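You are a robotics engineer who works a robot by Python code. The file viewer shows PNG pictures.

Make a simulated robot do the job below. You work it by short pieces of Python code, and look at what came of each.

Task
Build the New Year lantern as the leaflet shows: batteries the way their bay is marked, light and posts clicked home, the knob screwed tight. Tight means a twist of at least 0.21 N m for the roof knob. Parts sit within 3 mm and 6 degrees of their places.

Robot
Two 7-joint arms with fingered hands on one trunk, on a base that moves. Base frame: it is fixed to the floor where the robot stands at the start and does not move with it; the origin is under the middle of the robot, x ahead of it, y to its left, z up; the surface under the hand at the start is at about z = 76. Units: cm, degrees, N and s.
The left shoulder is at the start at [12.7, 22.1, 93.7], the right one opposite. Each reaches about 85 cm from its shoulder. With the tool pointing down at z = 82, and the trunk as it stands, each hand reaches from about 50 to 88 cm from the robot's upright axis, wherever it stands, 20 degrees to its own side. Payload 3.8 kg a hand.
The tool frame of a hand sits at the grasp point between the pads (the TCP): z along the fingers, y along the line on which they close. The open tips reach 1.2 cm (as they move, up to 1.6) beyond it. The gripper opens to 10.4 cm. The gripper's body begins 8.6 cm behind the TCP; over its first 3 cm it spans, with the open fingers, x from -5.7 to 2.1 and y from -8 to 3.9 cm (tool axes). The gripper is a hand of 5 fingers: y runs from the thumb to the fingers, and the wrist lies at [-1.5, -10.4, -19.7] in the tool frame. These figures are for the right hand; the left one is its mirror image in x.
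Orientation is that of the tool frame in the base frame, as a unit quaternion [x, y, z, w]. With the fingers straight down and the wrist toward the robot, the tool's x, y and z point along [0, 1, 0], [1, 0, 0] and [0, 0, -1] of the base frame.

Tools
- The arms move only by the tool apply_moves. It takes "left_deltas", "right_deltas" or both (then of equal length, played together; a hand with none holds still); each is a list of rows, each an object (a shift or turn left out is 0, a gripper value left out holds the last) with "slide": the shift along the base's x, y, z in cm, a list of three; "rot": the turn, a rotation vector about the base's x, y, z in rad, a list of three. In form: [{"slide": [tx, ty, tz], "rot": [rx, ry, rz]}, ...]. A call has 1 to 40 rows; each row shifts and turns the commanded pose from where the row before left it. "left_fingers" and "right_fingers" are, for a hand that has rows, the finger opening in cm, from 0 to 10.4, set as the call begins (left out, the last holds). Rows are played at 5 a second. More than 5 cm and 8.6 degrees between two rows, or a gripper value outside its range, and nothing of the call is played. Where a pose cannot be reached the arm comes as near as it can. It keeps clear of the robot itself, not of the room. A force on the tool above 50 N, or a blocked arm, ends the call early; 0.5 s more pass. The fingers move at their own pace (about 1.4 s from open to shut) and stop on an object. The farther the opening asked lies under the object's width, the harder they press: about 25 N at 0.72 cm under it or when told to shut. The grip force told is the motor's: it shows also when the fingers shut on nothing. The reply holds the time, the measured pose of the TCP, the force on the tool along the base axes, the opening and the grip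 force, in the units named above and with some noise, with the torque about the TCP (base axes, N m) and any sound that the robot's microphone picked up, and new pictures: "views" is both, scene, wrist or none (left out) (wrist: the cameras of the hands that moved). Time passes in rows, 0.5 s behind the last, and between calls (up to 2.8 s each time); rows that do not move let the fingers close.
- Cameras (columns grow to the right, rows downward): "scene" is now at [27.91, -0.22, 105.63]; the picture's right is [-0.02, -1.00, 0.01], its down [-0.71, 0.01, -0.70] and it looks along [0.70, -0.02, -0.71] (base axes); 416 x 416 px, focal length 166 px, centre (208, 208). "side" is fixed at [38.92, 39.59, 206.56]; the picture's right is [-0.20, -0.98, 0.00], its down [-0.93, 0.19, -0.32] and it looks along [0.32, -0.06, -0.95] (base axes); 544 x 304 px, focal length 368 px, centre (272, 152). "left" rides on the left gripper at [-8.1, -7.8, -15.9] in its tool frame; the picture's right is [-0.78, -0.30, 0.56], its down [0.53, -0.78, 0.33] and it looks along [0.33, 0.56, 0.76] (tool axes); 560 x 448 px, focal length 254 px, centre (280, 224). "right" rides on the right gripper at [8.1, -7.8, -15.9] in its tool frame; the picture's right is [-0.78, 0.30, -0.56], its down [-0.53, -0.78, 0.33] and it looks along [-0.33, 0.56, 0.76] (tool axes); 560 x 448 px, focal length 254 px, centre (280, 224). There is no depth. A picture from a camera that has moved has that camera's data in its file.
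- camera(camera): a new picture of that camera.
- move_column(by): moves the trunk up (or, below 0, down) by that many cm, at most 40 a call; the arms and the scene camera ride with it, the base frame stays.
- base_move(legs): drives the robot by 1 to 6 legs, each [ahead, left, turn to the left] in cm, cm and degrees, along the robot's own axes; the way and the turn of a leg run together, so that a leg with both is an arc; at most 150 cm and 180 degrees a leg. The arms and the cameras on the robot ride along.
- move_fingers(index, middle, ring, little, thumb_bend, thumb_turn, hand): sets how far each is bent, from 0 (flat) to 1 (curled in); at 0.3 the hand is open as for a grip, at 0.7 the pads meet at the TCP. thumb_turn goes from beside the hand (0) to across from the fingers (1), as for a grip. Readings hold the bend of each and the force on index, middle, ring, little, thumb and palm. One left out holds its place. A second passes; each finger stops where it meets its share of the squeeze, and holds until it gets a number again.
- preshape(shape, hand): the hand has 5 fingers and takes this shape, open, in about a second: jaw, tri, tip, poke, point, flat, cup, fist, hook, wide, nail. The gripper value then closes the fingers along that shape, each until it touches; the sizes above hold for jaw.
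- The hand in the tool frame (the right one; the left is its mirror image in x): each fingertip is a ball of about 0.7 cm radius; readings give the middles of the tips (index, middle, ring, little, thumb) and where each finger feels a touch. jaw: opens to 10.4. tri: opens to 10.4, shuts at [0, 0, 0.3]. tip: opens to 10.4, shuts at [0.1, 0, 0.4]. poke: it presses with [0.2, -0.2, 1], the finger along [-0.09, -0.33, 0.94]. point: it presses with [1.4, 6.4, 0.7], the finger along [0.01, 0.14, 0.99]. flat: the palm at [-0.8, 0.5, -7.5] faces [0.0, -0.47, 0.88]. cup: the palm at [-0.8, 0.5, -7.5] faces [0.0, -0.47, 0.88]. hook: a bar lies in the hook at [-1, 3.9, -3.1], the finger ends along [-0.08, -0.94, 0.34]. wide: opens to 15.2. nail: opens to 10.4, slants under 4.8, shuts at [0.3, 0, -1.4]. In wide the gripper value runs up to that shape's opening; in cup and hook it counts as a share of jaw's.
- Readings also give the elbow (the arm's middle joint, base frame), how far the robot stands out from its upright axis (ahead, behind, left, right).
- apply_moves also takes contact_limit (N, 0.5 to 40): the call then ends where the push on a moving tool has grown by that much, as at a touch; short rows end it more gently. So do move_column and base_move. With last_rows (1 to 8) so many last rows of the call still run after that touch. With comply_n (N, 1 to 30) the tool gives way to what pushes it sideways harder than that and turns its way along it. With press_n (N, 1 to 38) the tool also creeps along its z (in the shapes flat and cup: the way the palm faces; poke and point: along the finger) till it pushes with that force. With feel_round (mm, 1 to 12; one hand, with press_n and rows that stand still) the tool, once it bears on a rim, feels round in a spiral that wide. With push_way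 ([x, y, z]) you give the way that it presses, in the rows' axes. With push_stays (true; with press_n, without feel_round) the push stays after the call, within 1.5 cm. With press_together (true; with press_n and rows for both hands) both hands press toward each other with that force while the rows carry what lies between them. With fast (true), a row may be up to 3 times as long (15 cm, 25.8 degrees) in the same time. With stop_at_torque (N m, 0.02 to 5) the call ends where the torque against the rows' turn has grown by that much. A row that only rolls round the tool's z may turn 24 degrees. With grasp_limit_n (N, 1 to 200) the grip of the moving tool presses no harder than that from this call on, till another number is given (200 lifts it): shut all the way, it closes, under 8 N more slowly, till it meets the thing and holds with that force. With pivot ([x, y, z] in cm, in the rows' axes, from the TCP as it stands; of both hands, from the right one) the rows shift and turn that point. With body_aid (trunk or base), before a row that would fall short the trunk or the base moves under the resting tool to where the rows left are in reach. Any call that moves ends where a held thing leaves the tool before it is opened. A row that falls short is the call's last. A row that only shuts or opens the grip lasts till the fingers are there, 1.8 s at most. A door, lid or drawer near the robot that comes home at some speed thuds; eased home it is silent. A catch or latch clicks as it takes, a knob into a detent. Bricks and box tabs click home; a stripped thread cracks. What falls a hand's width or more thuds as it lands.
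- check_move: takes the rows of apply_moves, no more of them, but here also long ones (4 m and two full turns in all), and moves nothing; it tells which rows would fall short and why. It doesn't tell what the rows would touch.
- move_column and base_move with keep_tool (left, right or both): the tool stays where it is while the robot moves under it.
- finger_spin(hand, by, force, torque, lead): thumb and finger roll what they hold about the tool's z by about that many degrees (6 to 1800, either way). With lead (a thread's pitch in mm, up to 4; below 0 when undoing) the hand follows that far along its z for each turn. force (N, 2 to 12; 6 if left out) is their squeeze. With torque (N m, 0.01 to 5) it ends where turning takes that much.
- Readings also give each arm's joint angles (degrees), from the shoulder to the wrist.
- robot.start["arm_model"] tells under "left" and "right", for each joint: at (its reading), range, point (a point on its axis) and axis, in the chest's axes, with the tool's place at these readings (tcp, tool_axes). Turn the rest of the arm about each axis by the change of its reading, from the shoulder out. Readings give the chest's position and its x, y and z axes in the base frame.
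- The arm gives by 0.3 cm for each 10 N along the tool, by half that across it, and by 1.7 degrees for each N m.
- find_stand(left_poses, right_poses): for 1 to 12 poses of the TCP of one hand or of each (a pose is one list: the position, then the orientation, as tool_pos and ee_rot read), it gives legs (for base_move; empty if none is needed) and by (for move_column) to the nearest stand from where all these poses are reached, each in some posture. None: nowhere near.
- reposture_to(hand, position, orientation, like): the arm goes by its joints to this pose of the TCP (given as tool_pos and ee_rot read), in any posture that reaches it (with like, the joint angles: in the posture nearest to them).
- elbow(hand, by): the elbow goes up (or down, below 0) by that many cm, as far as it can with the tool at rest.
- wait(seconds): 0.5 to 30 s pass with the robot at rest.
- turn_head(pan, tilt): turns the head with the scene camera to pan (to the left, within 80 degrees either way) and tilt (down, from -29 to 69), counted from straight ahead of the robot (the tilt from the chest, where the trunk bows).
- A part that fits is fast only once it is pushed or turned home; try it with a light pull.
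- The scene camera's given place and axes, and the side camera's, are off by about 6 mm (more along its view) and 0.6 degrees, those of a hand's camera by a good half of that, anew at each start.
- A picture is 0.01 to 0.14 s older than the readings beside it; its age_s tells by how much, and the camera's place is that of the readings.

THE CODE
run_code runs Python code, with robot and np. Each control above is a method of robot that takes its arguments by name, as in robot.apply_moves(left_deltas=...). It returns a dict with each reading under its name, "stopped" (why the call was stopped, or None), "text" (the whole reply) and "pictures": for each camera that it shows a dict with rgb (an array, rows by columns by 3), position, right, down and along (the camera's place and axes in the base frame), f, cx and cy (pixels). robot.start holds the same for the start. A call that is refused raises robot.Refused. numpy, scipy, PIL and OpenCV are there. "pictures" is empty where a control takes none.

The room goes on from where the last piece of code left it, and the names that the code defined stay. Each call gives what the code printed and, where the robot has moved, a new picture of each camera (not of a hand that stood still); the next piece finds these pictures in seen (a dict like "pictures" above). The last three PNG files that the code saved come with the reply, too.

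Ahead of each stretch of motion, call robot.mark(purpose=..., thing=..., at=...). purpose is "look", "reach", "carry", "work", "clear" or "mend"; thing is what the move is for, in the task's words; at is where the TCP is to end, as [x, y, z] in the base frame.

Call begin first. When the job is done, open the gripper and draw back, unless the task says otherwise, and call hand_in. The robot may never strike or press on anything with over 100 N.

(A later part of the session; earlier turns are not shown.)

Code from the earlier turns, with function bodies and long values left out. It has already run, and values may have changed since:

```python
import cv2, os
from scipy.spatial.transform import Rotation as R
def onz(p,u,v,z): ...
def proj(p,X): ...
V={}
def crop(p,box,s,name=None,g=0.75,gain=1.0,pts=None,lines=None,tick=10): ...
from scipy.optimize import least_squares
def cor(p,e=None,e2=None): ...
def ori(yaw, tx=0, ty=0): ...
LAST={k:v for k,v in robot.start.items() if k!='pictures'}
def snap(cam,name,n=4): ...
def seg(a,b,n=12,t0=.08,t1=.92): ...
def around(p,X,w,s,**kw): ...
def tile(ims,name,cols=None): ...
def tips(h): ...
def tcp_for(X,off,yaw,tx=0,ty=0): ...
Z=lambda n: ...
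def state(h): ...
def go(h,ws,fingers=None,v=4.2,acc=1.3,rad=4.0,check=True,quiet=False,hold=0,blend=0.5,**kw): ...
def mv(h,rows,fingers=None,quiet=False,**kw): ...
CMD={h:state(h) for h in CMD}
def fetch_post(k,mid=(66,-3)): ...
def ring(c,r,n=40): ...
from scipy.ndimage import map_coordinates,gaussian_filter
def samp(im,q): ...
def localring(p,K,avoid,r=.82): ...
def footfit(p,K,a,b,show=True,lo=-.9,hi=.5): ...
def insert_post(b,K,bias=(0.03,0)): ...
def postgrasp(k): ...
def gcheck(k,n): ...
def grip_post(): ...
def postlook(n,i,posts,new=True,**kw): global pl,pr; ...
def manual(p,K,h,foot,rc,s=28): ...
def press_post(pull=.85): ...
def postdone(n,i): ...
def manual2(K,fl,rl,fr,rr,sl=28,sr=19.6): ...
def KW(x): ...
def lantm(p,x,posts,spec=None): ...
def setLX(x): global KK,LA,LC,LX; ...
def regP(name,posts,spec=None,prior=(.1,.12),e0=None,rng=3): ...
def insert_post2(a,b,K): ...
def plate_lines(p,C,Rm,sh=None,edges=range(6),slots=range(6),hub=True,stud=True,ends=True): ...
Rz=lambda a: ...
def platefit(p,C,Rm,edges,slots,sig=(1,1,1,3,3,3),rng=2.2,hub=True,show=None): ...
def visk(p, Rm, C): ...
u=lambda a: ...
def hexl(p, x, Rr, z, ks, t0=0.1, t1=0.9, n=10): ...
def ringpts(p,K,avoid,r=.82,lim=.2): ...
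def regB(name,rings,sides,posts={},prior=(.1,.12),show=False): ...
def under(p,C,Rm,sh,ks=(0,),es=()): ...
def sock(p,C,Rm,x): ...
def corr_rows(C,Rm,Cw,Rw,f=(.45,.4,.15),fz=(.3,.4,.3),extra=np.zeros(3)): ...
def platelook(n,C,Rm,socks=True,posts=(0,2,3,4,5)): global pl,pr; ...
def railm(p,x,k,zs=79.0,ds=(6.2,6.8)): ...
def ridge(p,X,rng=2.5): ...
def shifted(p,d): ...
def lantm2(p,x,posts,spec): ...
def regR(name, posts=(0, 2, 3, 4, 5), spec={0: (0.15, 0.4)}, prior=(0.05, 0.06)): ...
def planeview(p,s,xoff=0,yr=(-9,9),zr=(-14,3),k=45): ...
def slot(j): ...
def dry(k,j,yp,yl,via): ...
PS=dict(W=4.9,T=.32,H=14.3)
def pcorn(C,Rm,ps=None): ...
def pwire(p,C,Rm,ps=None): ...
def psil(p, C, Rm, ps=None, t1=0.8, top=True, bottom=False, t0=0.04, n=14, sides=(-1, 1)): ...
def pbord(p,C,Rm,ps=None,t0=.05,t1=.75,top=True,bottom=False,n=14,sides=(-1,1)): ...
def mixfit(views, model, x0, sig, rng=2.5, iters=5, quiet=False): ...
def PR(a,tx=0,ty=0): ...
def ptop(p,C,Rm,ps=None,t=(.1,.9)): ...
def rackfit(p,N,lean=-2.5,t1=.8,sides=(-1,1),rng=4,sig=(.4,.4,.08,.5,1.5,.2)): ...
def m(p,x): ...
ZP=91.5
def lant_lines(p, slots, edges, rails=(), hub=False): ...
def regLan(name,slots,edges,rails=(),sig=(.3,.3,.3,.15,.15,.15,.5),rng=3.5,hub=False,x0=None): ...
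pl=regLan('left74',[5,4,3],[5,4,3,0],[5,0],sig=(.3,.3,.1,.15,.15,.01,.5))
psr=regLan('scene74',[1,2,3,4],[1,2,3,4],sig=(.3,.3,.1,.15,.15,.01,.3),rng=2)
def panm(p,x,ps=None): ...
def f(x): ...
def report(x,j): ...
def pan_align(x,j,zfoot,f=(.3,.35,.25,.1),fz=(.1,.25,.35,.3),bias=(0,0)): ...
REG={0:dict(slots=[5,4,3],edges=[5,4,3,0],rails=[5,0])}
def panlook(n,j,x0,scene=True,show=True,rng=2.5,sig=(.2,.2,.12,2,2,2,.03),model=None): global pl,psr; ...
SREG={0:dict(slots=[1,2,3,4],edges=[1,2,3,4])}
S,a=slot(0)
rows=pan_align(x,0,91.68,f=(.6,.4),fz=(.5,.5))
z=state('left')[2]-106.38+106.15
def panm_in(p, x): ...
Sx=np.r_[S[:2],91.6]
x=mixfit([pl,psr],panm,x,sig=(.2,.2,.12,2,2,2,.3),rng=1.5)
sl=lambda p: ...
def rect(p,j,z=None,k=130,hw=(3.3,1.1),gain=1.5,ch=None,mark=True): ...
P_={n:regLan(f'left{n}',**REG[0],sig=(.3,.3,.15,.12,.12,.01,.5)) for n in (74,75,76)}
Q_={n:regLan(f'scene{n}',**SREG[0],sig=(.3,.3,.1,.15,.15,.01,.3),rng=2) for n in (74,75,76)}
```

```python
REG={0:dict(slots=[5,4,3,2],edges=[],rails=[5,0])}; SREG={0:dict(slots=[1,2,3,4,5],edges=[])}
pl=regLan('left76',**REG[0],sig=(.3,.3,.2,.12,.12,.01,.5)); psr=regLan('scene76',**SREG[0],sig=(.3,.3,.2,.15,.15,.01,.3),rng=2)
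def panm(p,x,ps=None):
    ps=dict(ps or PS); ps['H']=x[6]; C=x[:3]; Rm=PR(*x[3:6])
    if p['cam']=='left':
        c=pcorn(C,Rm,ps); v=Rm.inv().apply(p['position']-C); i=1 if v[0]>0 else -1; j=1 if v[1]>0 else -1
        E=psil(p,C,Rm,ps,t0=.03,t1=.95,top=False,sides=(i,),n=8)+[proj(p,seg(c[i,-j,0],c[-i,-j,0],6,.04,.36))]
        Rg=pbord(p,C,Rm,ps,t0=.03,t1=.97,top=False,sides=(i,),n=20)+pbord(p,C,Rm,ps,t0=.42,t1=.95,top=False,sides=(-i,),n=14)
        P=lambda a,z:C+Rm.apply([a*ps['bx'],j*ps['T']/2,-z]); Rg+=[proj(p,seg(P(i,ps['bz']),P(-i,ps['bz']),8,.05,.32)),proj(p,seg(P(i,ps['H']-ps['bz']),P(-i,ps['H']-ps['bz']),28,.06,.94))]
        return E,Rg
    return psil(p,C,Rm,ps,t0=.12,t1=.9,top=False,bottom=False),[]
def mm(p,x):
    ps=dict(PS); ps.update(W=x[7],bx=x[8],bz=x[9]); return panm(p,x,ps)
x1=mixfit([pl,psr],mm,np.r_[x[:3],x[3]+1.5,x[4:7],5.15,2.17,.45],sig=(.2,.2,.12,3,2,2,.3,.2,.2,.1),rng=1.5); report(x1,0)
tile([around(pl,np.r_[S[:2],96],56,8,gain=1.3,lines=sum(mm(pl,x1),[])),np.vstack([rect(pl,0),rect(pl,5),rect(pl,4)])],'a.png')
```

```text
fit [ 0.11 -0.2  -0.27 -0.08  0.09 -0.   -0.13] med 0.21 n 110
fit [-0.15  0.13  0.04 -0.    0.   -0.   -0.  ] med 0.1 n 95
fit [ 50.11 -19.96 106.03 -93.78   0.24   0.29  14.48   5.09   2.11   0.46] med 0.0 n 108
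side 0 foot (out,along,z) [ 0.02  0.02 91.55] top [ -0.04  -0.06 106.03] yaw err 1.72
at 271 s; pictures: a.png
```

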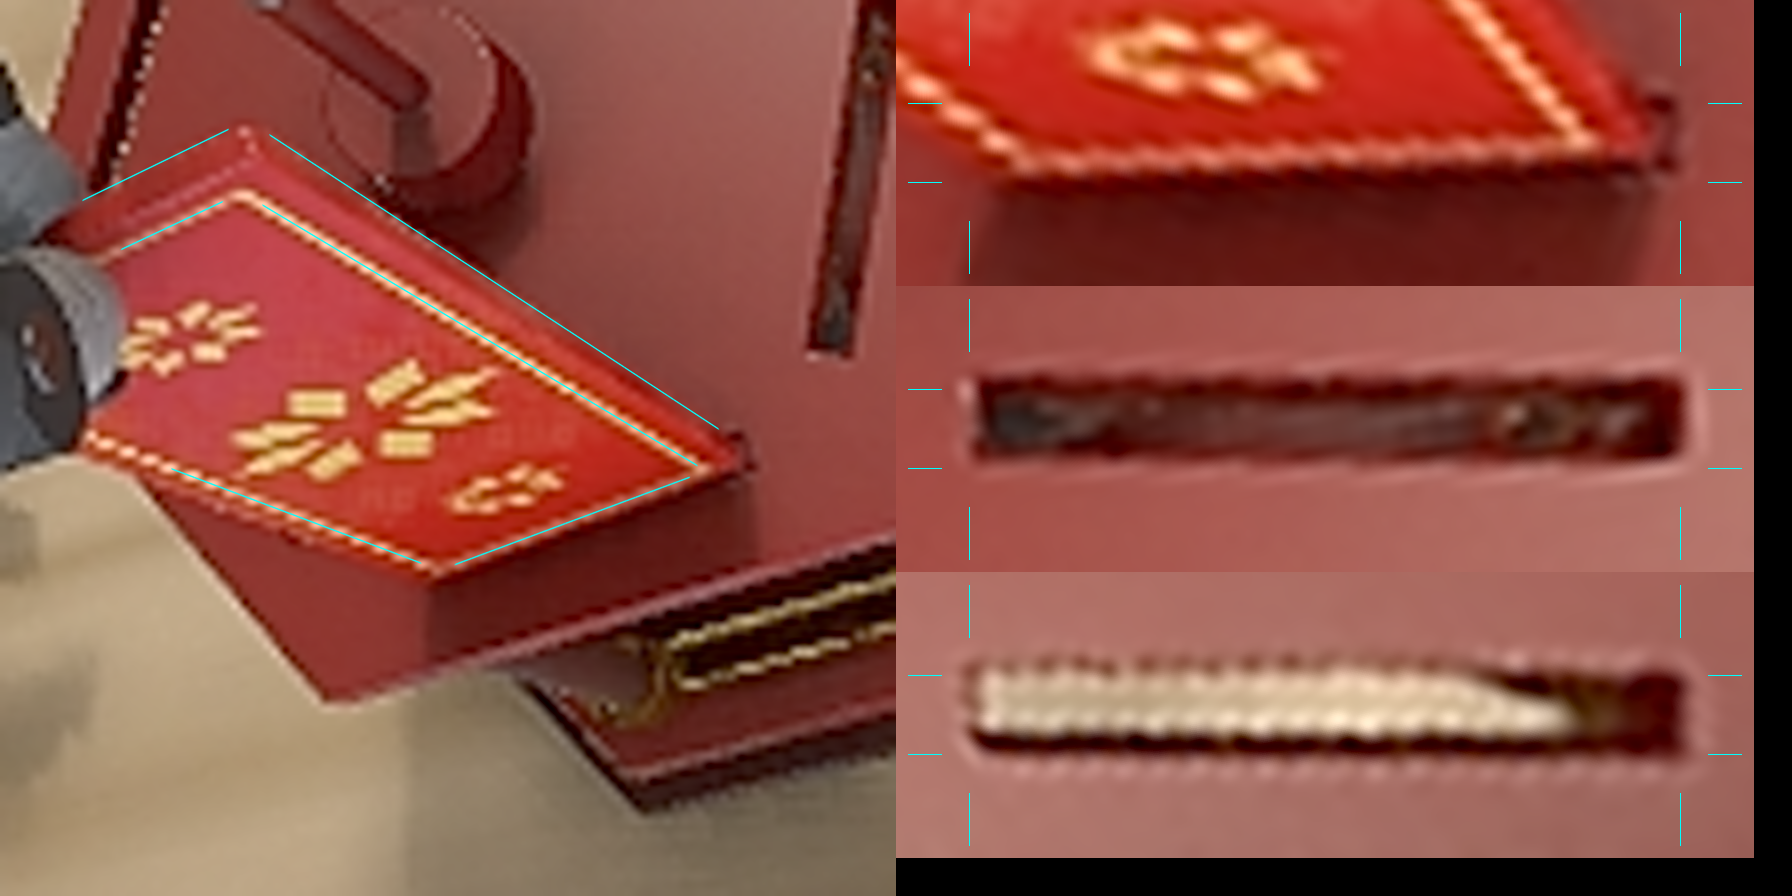

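```python
def slotobs(p,j,rr=2.6,ends=(-1,1),longs=(-1,1),span=(-2.3,2.3)):
    S,a=slot(j); W=lambda o,al:np.r_[S[:2],ZP]+Rz(a).apply(np.stack([o+0*al,al+0*o,0*al+0*o],-1)); out=[]
    im=gaussian_filter(p['f32'],(.3,.3,0))
    items=[(W(sg*.30,np.linspace(*span,12)),W(sg*.4,np.linspace(*span,12))) for sg in longs]+[(W(np.array([-.1,0,.1]),sg*2.71),W(np.array([-.1,0,.1]),sg*2.81)) for sg in ends]
    for X,X2 in items:
        Q=proj(p,X); t_=Q[-1]-Q[0]; t_/=np.linalg.norm(t_); n=np.array([-t_[1],t_[0]]); n*=np.sign(n@(proj(p,X2)-Q).mean(0))  # outward of the slot
        t=np.arange(rr+1.5,-rr,-.1)
        for k in range(len(Q)):
            pf=np.mean([np.stack([samp(im[...,c],Q[k]+t[:,None]*n+dt*t_) for c in range(3)],1) for dt in (-.7,0,.7)],0) if False else None
        q=Q[:,None]+t[None,:,None]*n
        pf=np.stack([map_coordinates(im[...,c],[q[...,1]-.5,q[...,0]-.5],order=1) for c in range(3)],-1)
        for k in range(len(Q)):
            bg=pf[k,:10].mean(0); d=np.linalg.norm(pf[k]-bg,axis=1); dn=np.where(pf[k,:,0]<=bg[0]+0,d,np.where(pf[k,:,1]-bg[1]>1.4*(pf[k,:,0]-bg[0]),d,0))
            i0=np.argmax(dn>.22*np.linalg.norm(bg))
            if dn[i0]<=.22*np.linalg.norm(bg) or i0<8: continue
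            pk=dn[i0:i0+12].max(); i1=np.argmax(dn>pk/2); out.append((X[k],Q[k]+t[i1]*n+.05*n,n))
    return out
def regS2(name,slots,sig=(.3,.3,.15,.1,.1,.6),iters=3,rr=3.0,x0=None):
    p0=cor(V[name]); c=np.r_[LX[:2],ZP]
    def pp(x):
        Rr=R.from_rotvec(np.radians([x[3],x[4],0]))*Rz(x[5]); q=dict(p0); q['position']=c+Rr.apply(p0['position']-c)+x[:3]
        for k in ('right','down','along'): q[k]=Rr.apply(p0[k])
        return q
    x=np.zeros(6) if x0 is None else np.array(x0,float); sig=np.array(sig)
    for it in range(iters):
        p=pp(x); ob=sum([slotobs(p,j if np.isscalar(j) else j[0],rr=max(rr*.7**it,1.8),**({} if np.isscalar(j) else j[1])) for j in slots],[])
        X,Q,N=[np.array([o[k] for o in ob]) for k in range(3)]
        res=lambda x:((proj(pp(x),X)-Q)*N).sum(1)
        for k in range(4):
            r0=res(x); wt=1/np.sqrt(1+(r0/(.3 if k>0 else 1.5))**2); x=least_squares(lambda x:np.r_[res(x)*wt,x/sig*.6],x).x
    q=pp(x); q['x']=x; print(name,'reg',x,'med',np.median(np.abs(res(x))).round(2),'n',len(X)); return q
for n in (74,75,76): P_[n]=regS2(f'left{n}',[5,4,3]+([(0,dict(longs=(1,),span=(-2.3,-1.8),ends=(1,)))] if n==74 else []))
pl=P_[76]; psr=regS2('scene76',[1,2,3,4,5],rr=1.8)
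PS.update(W=5.1,bx=2.11,bz=.46,H=14.48)
x1=mixfit([pl,psr],panm,x1[:7],sig=(.2,.2,.12,3,2,2,.03),rng=1.5); report(x1,0)
tile([rect(P_[74],0),rect(P_[76],0),rect(pl,5),rect(pl,4),rect(pl,3),rect(psr,3)],'a.png',2)
```

```text
left74 reg [ 0.29 -0.04 -0.08 -0.01  0.    0.05] med 0.25 n 103
left75 reg [ 0.29 -0.06 -0.05 -0.01  0.    0.17] med 0.24 n 90
left76 reg [ 0.3  -0.15 -0.04 -0.01  0.01 -0.02] med 0.24 n 90
scene76 reg [-0.12  0.12  0.02 -0.    0.02  0.03] med 0.15 n 148
fit [ 50.16 -20.02 106.02 -93.39   0.52   0.42  14.48] med 0.1 n 108
side 0 foot (out,along,z) [ 0.14  0.01 91.54] top [  0.01  -0.1  106.02] yaw err 2.11
at 271 s; pictures: a.png
```

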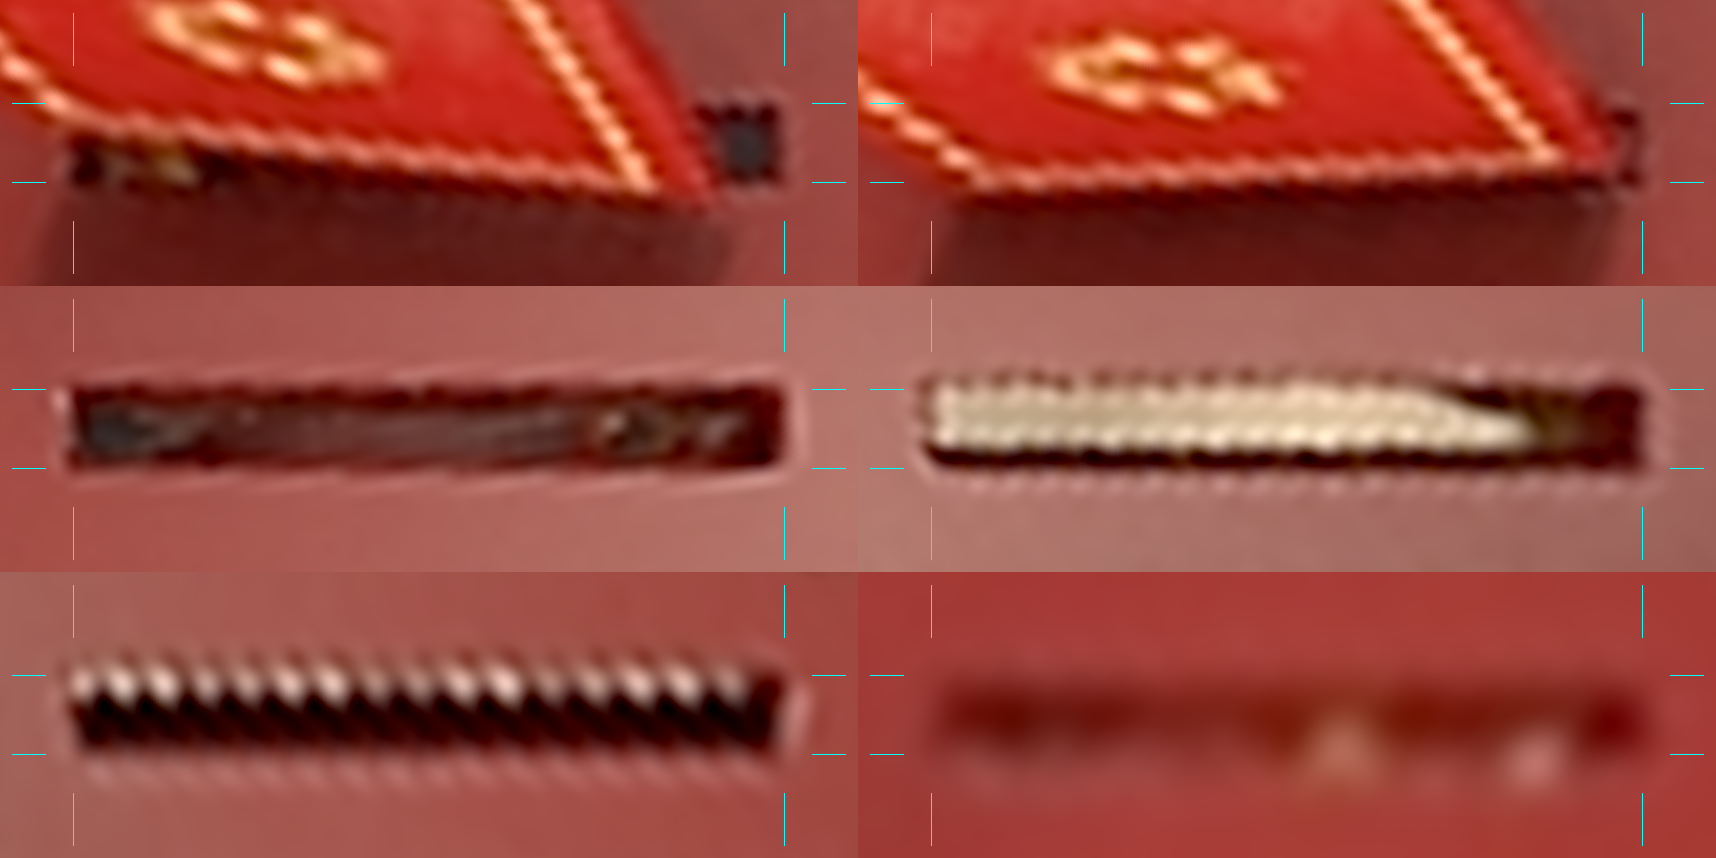

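```python
def pan_adjust(x,j,dz,tilt=1.0,f=(.3,.7),fz=(1,0),bias=(0,0),lean=(0,0)):
    # lean: wanted (out,along) of the foot against the top, cm
    S,a=slot(j); Rm=PR(*x[3:6]); e=(x[3]-a)%180-90; off=pl['x'][:3]
    foot=x[:3]+Rm.apply([0,0,-x[6]]); d0=Rm.apply([0,0,-1]); dw=Rz(a).apply([lean[0],lean[1],-x[6]]); dw/=np.linalg.norm(dw)
    Rw=Rz(-e)*Rm; Rw=R.from_rotvec(np.cross(Rw.apply([0,0,-1]),dw)*tilt)*Rw
    tgt=np.r_[S[:2],foot[2]+dz]+Rz(a).apply([bias[0],bias[1],0])
    return corr_rows(foot-off,Rm,tgt-off,Rw,f,fz)
rows=pan_adjust(x1,0,.15,tilt=.3,bias=(-.01,0))
r=mv('left',rows+[[0,0,-.12],[0,0,-.2],[0,0,-.3],[0,0,-.4],[0,0,-.5]],contact_limit=2.5)
SL={0:[5,4,3]}; SS={0:[1,2,3,4,5]}
def panlook(n,j,x0,scene=True,rng=2.5,sig=(.2,.2,.12,3,2,2,.02),model=None,new=True):
    global pl,psr
    if new: snap('left',f'left{n}'); snap('scene',f'scene{n}'); snap('right',f'right{n}')
    pl=regS2(f'left{n}',SL[j],x0=XL.get(j)); XL[j]=pl['x']; vs=[pl]
    if scene: psr=regS2(f'scene{n}',SS[j],rr=1.8); vs.append(psr)
    md=model or panm
    x=mixfit(vs,md,x0,sig=sig,rng=rng); report(x,j)
    ims=[around(pl,np.r_[slot(j)[0][:2],93],72,6,gain=1.3,lines=sum(md(pl,x),[])),np.vstack([rect(pl,j),rect(pl,SL[j][0] if np.isscalar(SL[j][0]) else SL[j][0][0])]+([rect(psr,j)] if scene else []))]
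    tile(ims,'a.png'); return x
XL={0:pl['x']}
z=state('left')[2]-106.3+106.02
x=panlook(77,0,np.r_[S[:2],z,a-90,0.3,0.3,14.48],model=panm_in)
```

```text
rot [-0.11  0.17 -2.11] shift [-0.12  0.03  0.15]
left [  49.84  -20.05  104.8  -180.9    -4.47   -0.82] F [0.9, -0.2, -0.3] mean None T [-0.01, -0.02, 0.01] w 0.12 g 12.3 ff [11.6, 0.1, 0.1, 0.1, 11.6, 0.0] 
   q [121.2, 17.0, -100.3, 44.1, 147.7, -109.7, -96.3] elb [49.64, 7.63, 117.36] touch [[-0.07, 0.23, 0.25], None, None, None, [-0.08, -0.17, 0.35]]
t 272.7 stopped None 
left77 reg [ 0.24 -0.02 -0.03 -0.01  0.01  0.07] med 0.15 n 89
scene77 reg [-0.11  0.11  0.02 -0.    0.01  0.11] med 0.15 n 147
fit [ 49.97 -19.96 104.53 -95.56   0.47   0.36  14.48] med 0.01 n 82
side 0 foot (out,along,z) [-0.06  0.03 90.05] top [ -0.18  -0.06 104.53] yaw err -0.06
at 273 s; pictures: scene, left, side, a.png
```

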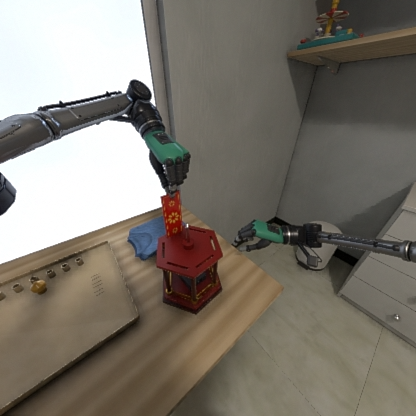

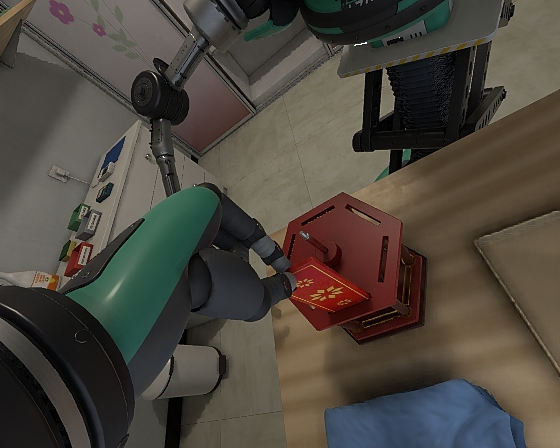

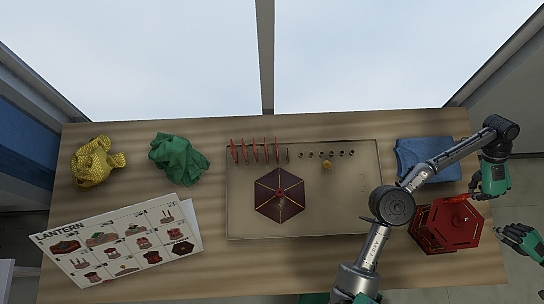

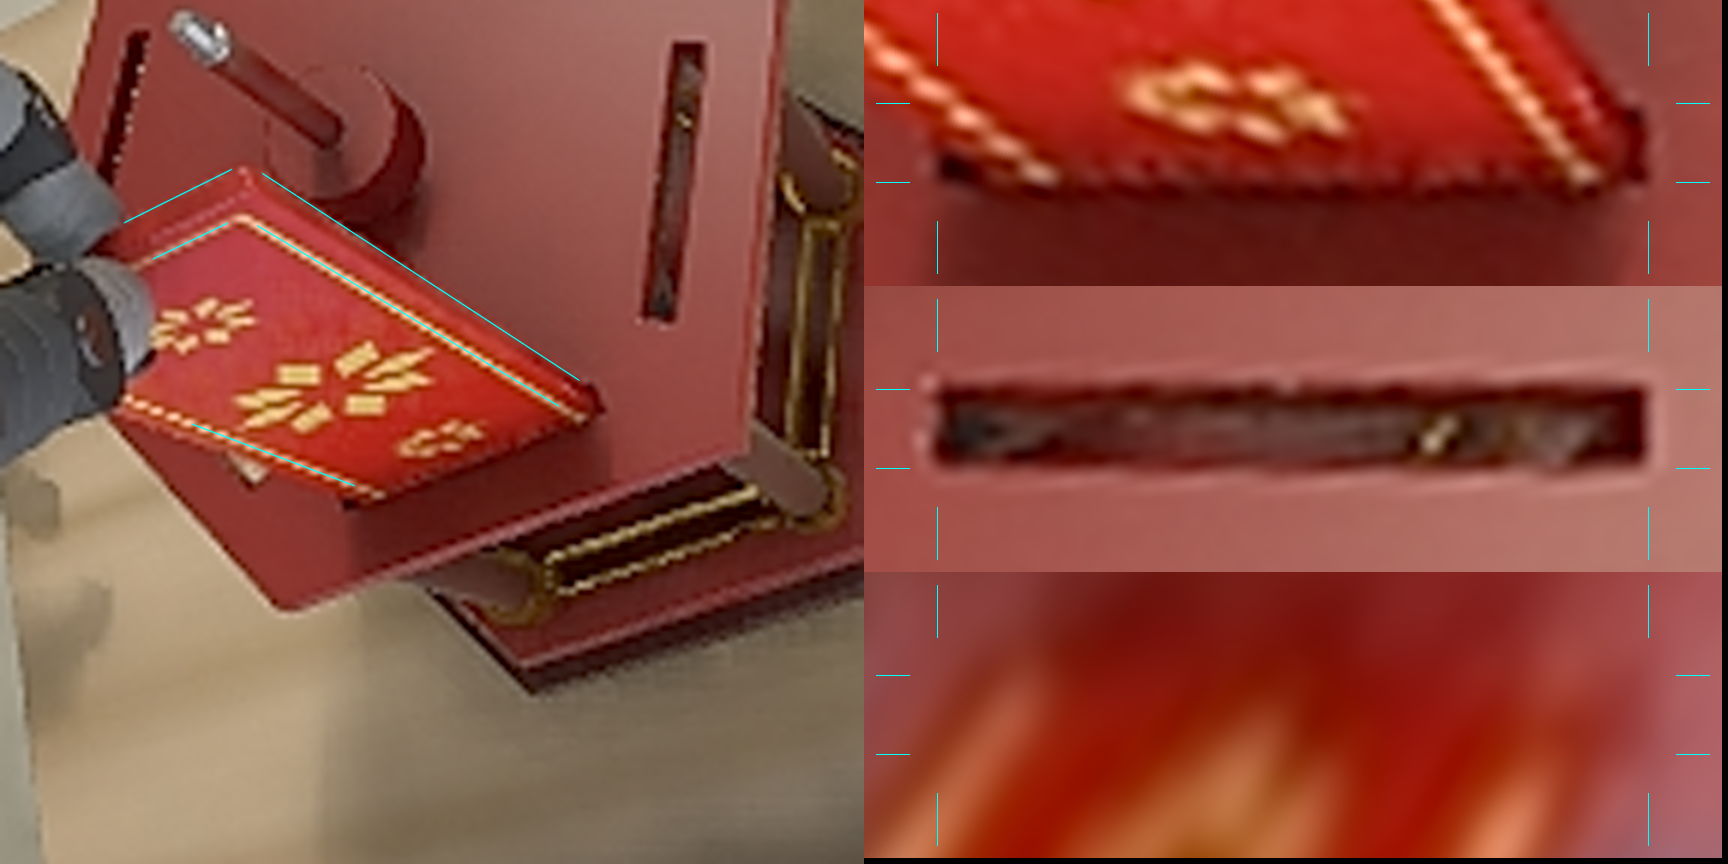

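```python
def pan_down(x,j,zfoot,want=(0,0),step=.5):
    S,a=slot(j); top=Rz(a).inv().apply(x[:3]-S); dz=zfoot-(x[2]-x[6]); d=Rz(a).apply([want[0]-top[0],want[1]-top[1],0]); n=int(np.ceil(abs(dz)/step))
    return [[d[0]/n,d[1]/n,dz/n]]*n
rows=pan_down(x,0,80.6,want=(-.02,0))
r=mv('left',rows+Z(1),contact_limit=3)
z=state('left')[2]-104.8+104.53
def panm_low(p,x):
    # foot seen under the plate from outside, and the top above it
    ps=dict(PS); C=x[:3]; Rm=PR(*x[3:6])
    c=pcorn(C,Rm,ps); v=Rm.inv().apply(p['position']-C); i=1 if v[0]>0 else -1; j=1 if v[1]>0 else -1
    P=lambda a,z:C+Rm.apply([a*ps['bx'],j*ps['T']/2,-z]); H=ps['H']; b=ps['bz']; tm=x[2]-ZP
    E=[proj(p,seg(c[i,-j,0],c[-i,-j,0],6,.04,.36))]
    Rg=[proj(p,seg(P(i,b),P(-i,b),8,.05,.32)),proj(p,seg(P(i,H-b),P(-i,H-b),24,.06,.94))]+[proj(p,seg(P(k,H-b-LOWV),P(k,H-b-.3),10,0,1)) for k in (-1,1)]
    if tm>1.5: Rg.append(proj(p,seg(P(i,b+.3),P(i,tm-.3),8,0,1)))
    return E,Rg
LOWV=4
snap('left','left78'); snap('right','right78'); snap('scene','scene78'); p=cor(V['left78']); C=np.r_[S[:2],z]-XL[0][:3]
crop(p,(230,130,480,380),4,gain=1.4,lines=pwire(p,C,Rz(a-90)),name='a.png');
```

```text
left [  50.08  -20.18   95.43 -180.88   -4.48   -0.86] F [0.5, -0.2, -0.8] mean None T [0.02, 0.03, 0.01] w 0.12 g 11.3 ff [11.6, 0.0, 0.0, 0.0, 11.5, 0.0] 
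   q [115.0, 21.6, -104.2, 53.5, 145.4, -99.6, -100.6] elb [51.71, 9.22, 113.86] touch [[-0.08, 0.2, 0.31], None, None, None, [-0.1, -0.25, 0.35]]
t 277.1 stopped None 
a.png origin 230 130 scale 4
at 277 s; pictures: scene, left, side, a.png
```

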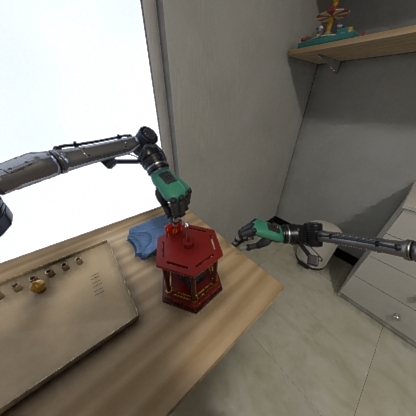

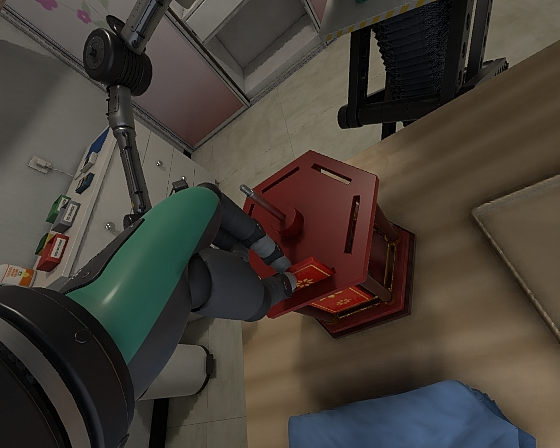

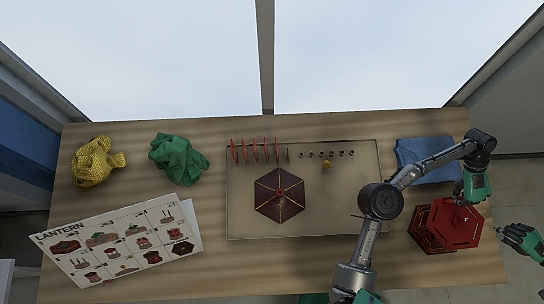

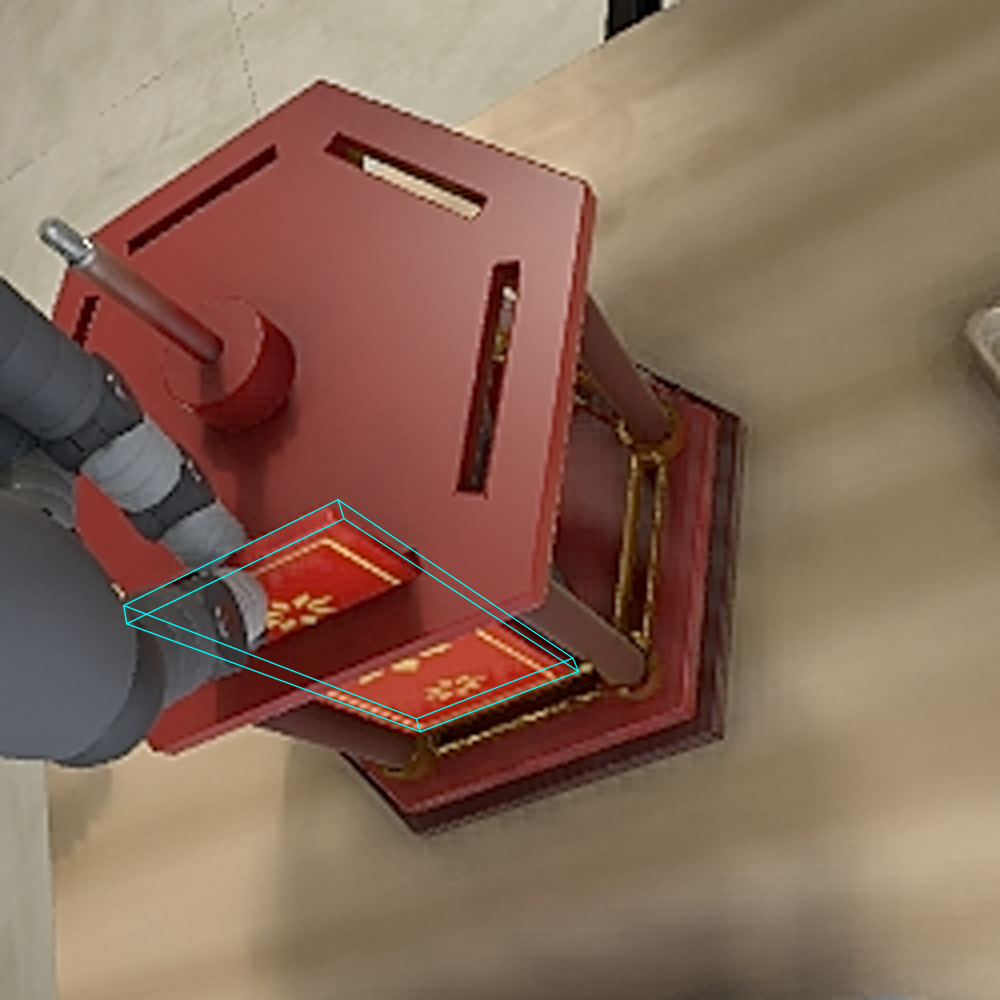

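```python
def railoff(p,j,which=(0,1)):
    out=[]
    for k in which:
        d0=(6.075,6.9)[k]; X=railm(p,LX,j,ds=(d0,))[0]; d,n=ridge(p,X); q=proj(p,X[6])+d*n
        out.append((onz(p,q[0],q[1],79.0)-np.r_[LX[:2],0])@u(LX[2]-60*j)-d0)
    return np.round(out,2)
pl=regS2('left78',[5,4,3],x0=XL[0]); print('rails',railoff(pl,0,(1,)),railoff(pl,5))
x=mixfit([pl],panm_low,np.r_[S[:2],z,a-90,0.3,0.3,14.48],sig=(.15,.15,.1,2,2,2,.001),rng=2); report(x,0)
pr=regR('right78',posts=(2,3,4,5))
tile([around(pl,np.r_[S[:2],85],56,8,gain=1.5,lines=sum(panm_low(pl,x),[])+[proj(pl,X) for j in (0,5) for X in railm(pl,LX,j,ds=(6.075,6.9))]),around(pr,np.r_[S[:2],83],56,8,gain=1.5,lines=pwire(pr,x[:3],PR(*x[3:6])))],'a.png')
```

```text
left78 reg [ 0.3   0.14 -0.13 -0.01  0.    0.2 ] med 0.25 n 90
rails [0.16] [0.12 0.11]
fit [ 50.23 -19.9   95.14 -95.62   0.24   0.17  14.48] med 0.07 n 66
side 0 foot (out,along,z) [ 0.13  0.06 80.66] top [ 0.07  0.02 95.14] yaw err -0.12
fit [-0.05  0.12  0.09] med res 0.18 n 124
at 277 s; pictures: a.png
```

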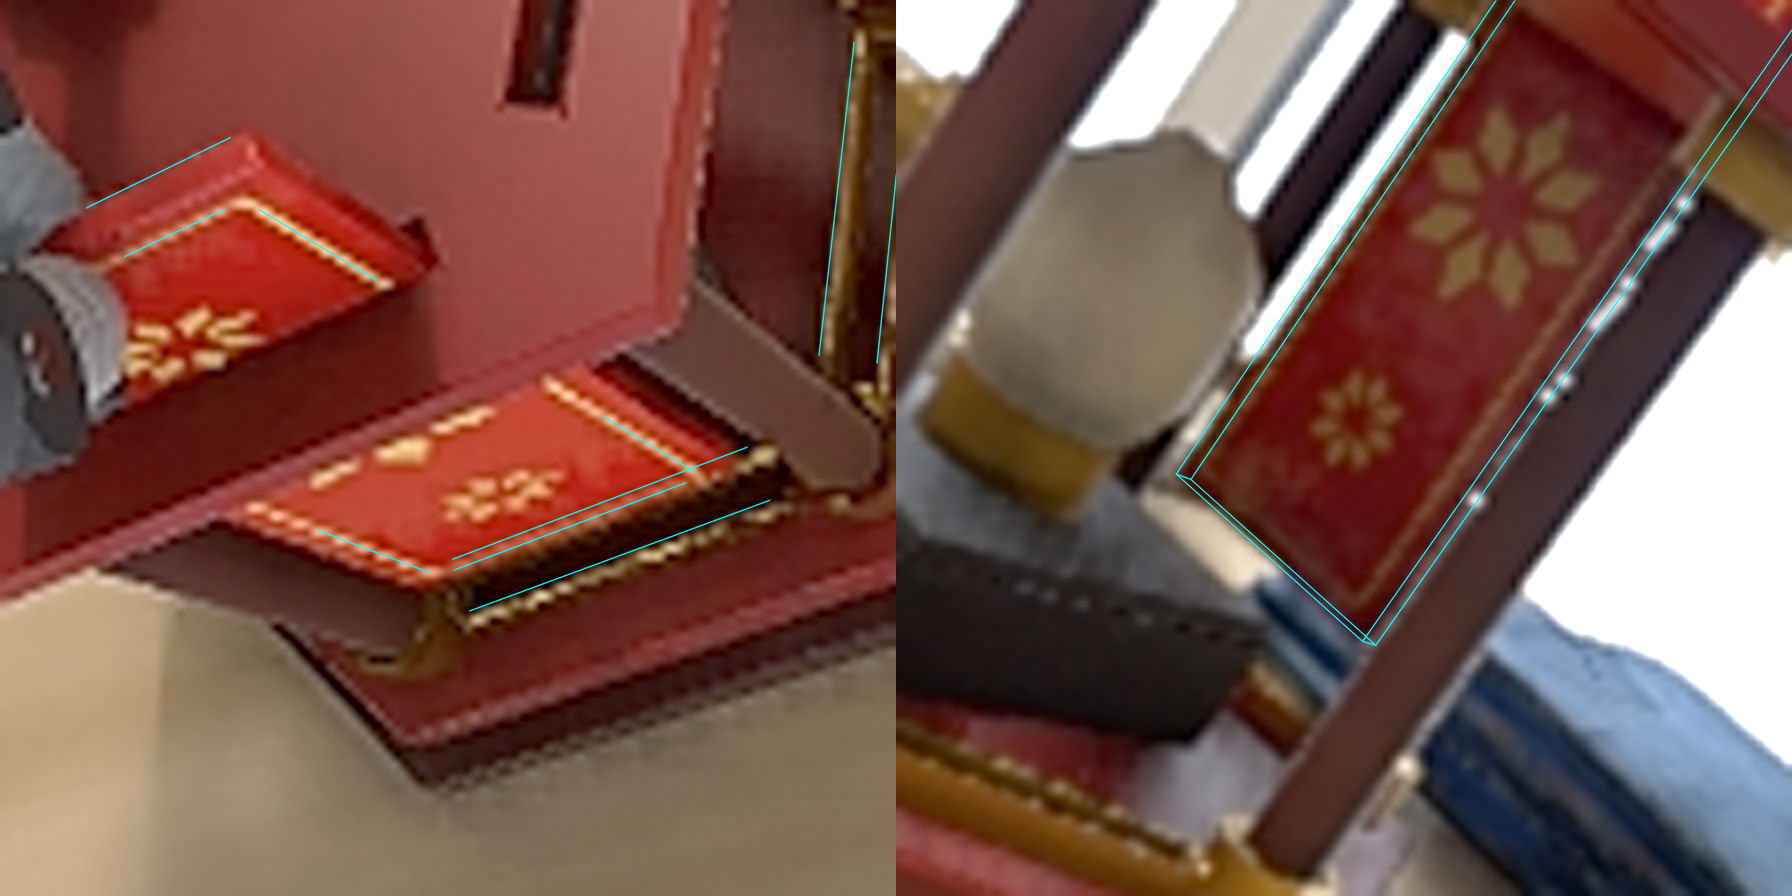

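```python
r=mv('left',[[0,0,-.45]]*3+[[0,0,-.3]]*2+[[0,0,-.2]]+Z(1),contact_limit=2.5)
snap('left','left79'); snap('right','right79'); pl=regS2('left79',[5,4,3],x0=pl['x']); print('rails',railoff(pl,0,(1,)),railoff(pl,5))
z=state('left')[2]-95.43+95.14; pr=regR('right79',posts=(2,3,4,5)); C=np.r_[x[:2],z]
tile([around(pl,np.r_[S[:2],85],56,8,gain=1.5),around(pr,np.r_[S[:2],83],56,8,gain=1.5,lines=pwire(pr,C,PR(*x[3:6])))],'a.png')
```

```text
left [  50.17  -19.99   93.12 -180.89   -4.5    -0.87] F [0.1, 0.0, -1.1] mean None T [0.06, 0.03, 0.04] w 0.12 g 12.0 ff [11.3, 0.0, 0.0, 0.0, 11.5, 0.0] 
   q [112.9, 22.2, -104.0, 54.6, 144.0, -97.8, -101.4] elb [52.07, 9.29, 112.66] touch [[-0.13, 0.17, 0.31], None, None, None, [-0.11, -0.27, 0.29]]
t 278.7 stopped None 
left79 reg [ 0.16 -0.02 -0.14 -0.01  0.01  0.04] med 0.23 n 90
rails [-0.15] [0.09 0.09]
fit [-0.03 -0.    0.04] med res 0.12 n 125
at 279 s; pictures: scene, left, side, a.png
```

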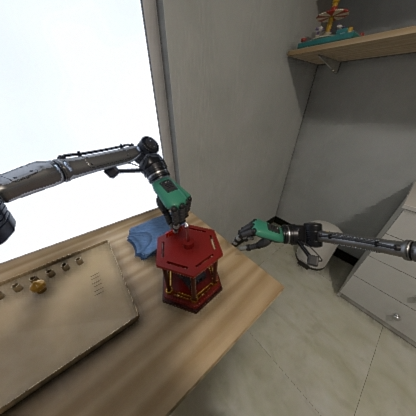

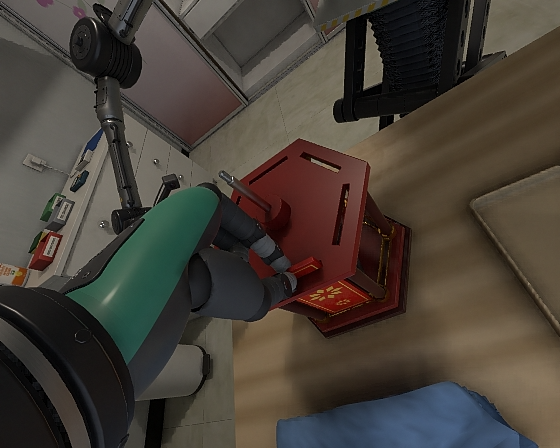

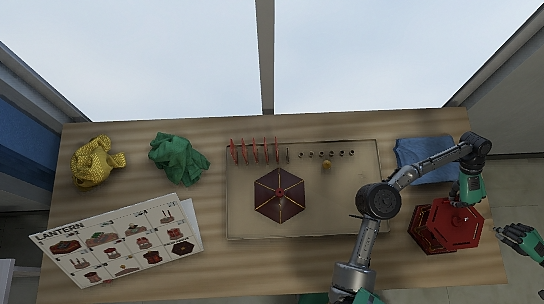

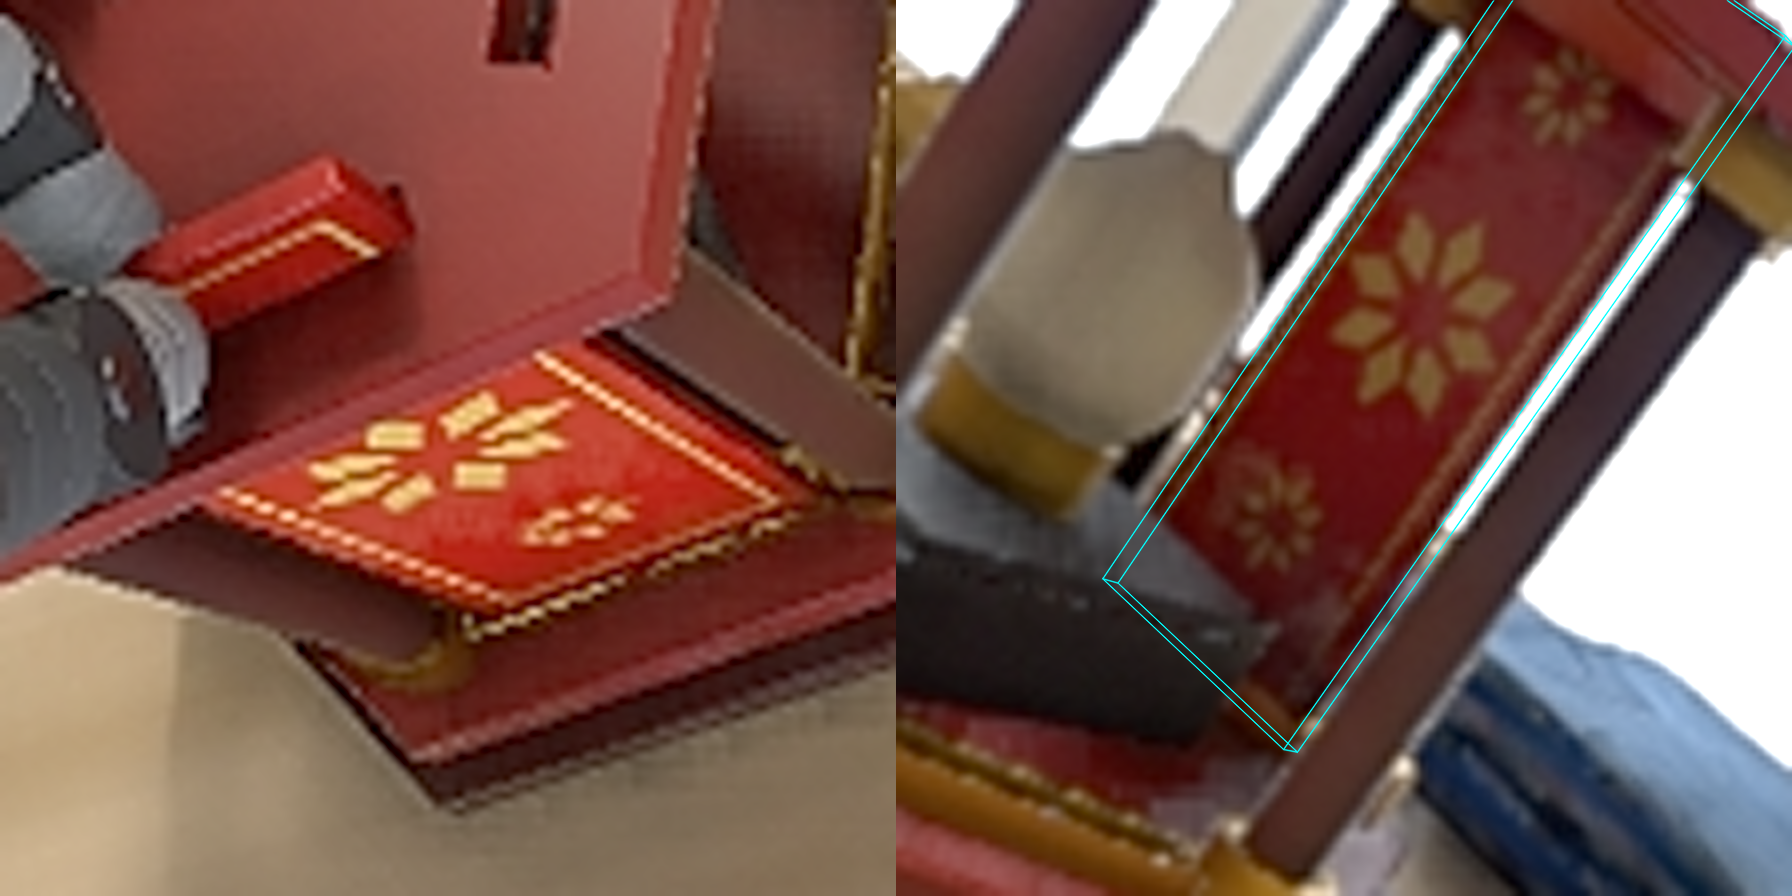

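```python
NL=(-4.4,-0.3); TW=4.7
NT={k:np.array([80.36,26.19,90.7])+(6-k)*np.array([.59,3.78,0]) for k in range(1,7)}
def pangrasp(k,yaw): return tcp_for(NT[k]-[0,.02,.6],[-.05,0.05,.35],yaw,*NL)
CMD['left']=state('left'); c=CMD['left'].copy()
robot.mark(purpose='clear',thing='panel',at=[float(c[0]),float(c[1]),98.0])
r=mv('left',Z(2),fingers=2.0,quiet=True); print(LAST['left_grip_width'],r.get('heard'))
snap('left','left80'); snap('right','right80')
g=pangrasp(5,-94)
robot.mark(purpose='reach',thing='panel',at=list(map(float,g[:3])))
r=go('left',[c+[0,0,7,0,0,0],(64,-6,101,-155,*NL),(76,20,98,-105,*NL),g+[0,0,5,0,0,0],g+[0,0,1.8,0,0,0]],rad=[3,10,8,2.5],v=4.6,acc=.9,hold=2,blend=0)
pl=snap('left','left81'); xk,Lk=rackfit(pl,NT[5],sides=(-1,),rng=3.5)
s=state('left'); print('top in tool',ori(*s[3:]).inv().apply(xk[:3]-s[:3]))
p=regS2('left80',[5,4,3],x0=XL[0]-[.1,0,0,0,0,0]); pr=regR('right80',posts=(2,3,4,5))
x0_=mixfit([p],panm_low,np.r_[S[:2],92.76,a-90,0.3,0.3,14.48],sig=(.1,.1,.3,1,1,1,.001),rng=2); report(x0_,0)
tile([crop(pl,(230,210,410,390),4.9,gain=1.3,lines=Lk,pts=proj(pl,tips('left')[[0,4]])),around(p,np.r_[S[:2],85],56,7.9,gain=1.5,lines=sum(panm_low(p,x0_),[]))],'a.png')
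```

```text
1.95 None
err [-0.01  0.01  0.23 -0.02  0.05  0.23]
left [ 80.99  30.04  92.48 -94.02  -4.35  -0.07] F [-0.2, 0.1, -1.0] mean [0.39, 0.07, -0.01] T [0.02, 0.0, 0.04] w 1.95 g 0.1 ff [0.1, 0.1, 0.0, 0.1, 0.1, 0.0] 
   q [116.4, 87.5, -99.8, 44.7, 128.7, -93.2, -88.0] elb [50.42, 40.93, 109.38] touch None
t 285.2 stopped None 
fit [80.92 29.91 90.71 -8.74 -2.7  -0.01] med 0.11 n 50
top in tool [-0.06 -0.01  1.77]
left80 reg [ 0.15 -0.01 -0.15 -0.02  0.01  0.09] med 0.24 n 90
fit [-0.01  0.01 -0.02] med res 0.11 n 126
fit [ 50.18 -19.94  92.75 -94.91   0.    -0.15  14.48] med 0.08 n 54
side 0 foot (out,along,z) [ 0.03 -0.06 78.27] top [ 0.03 -0.03 92.75] yaw err 0.59
at 285 s; pictures: scene, left, side, a.png
```

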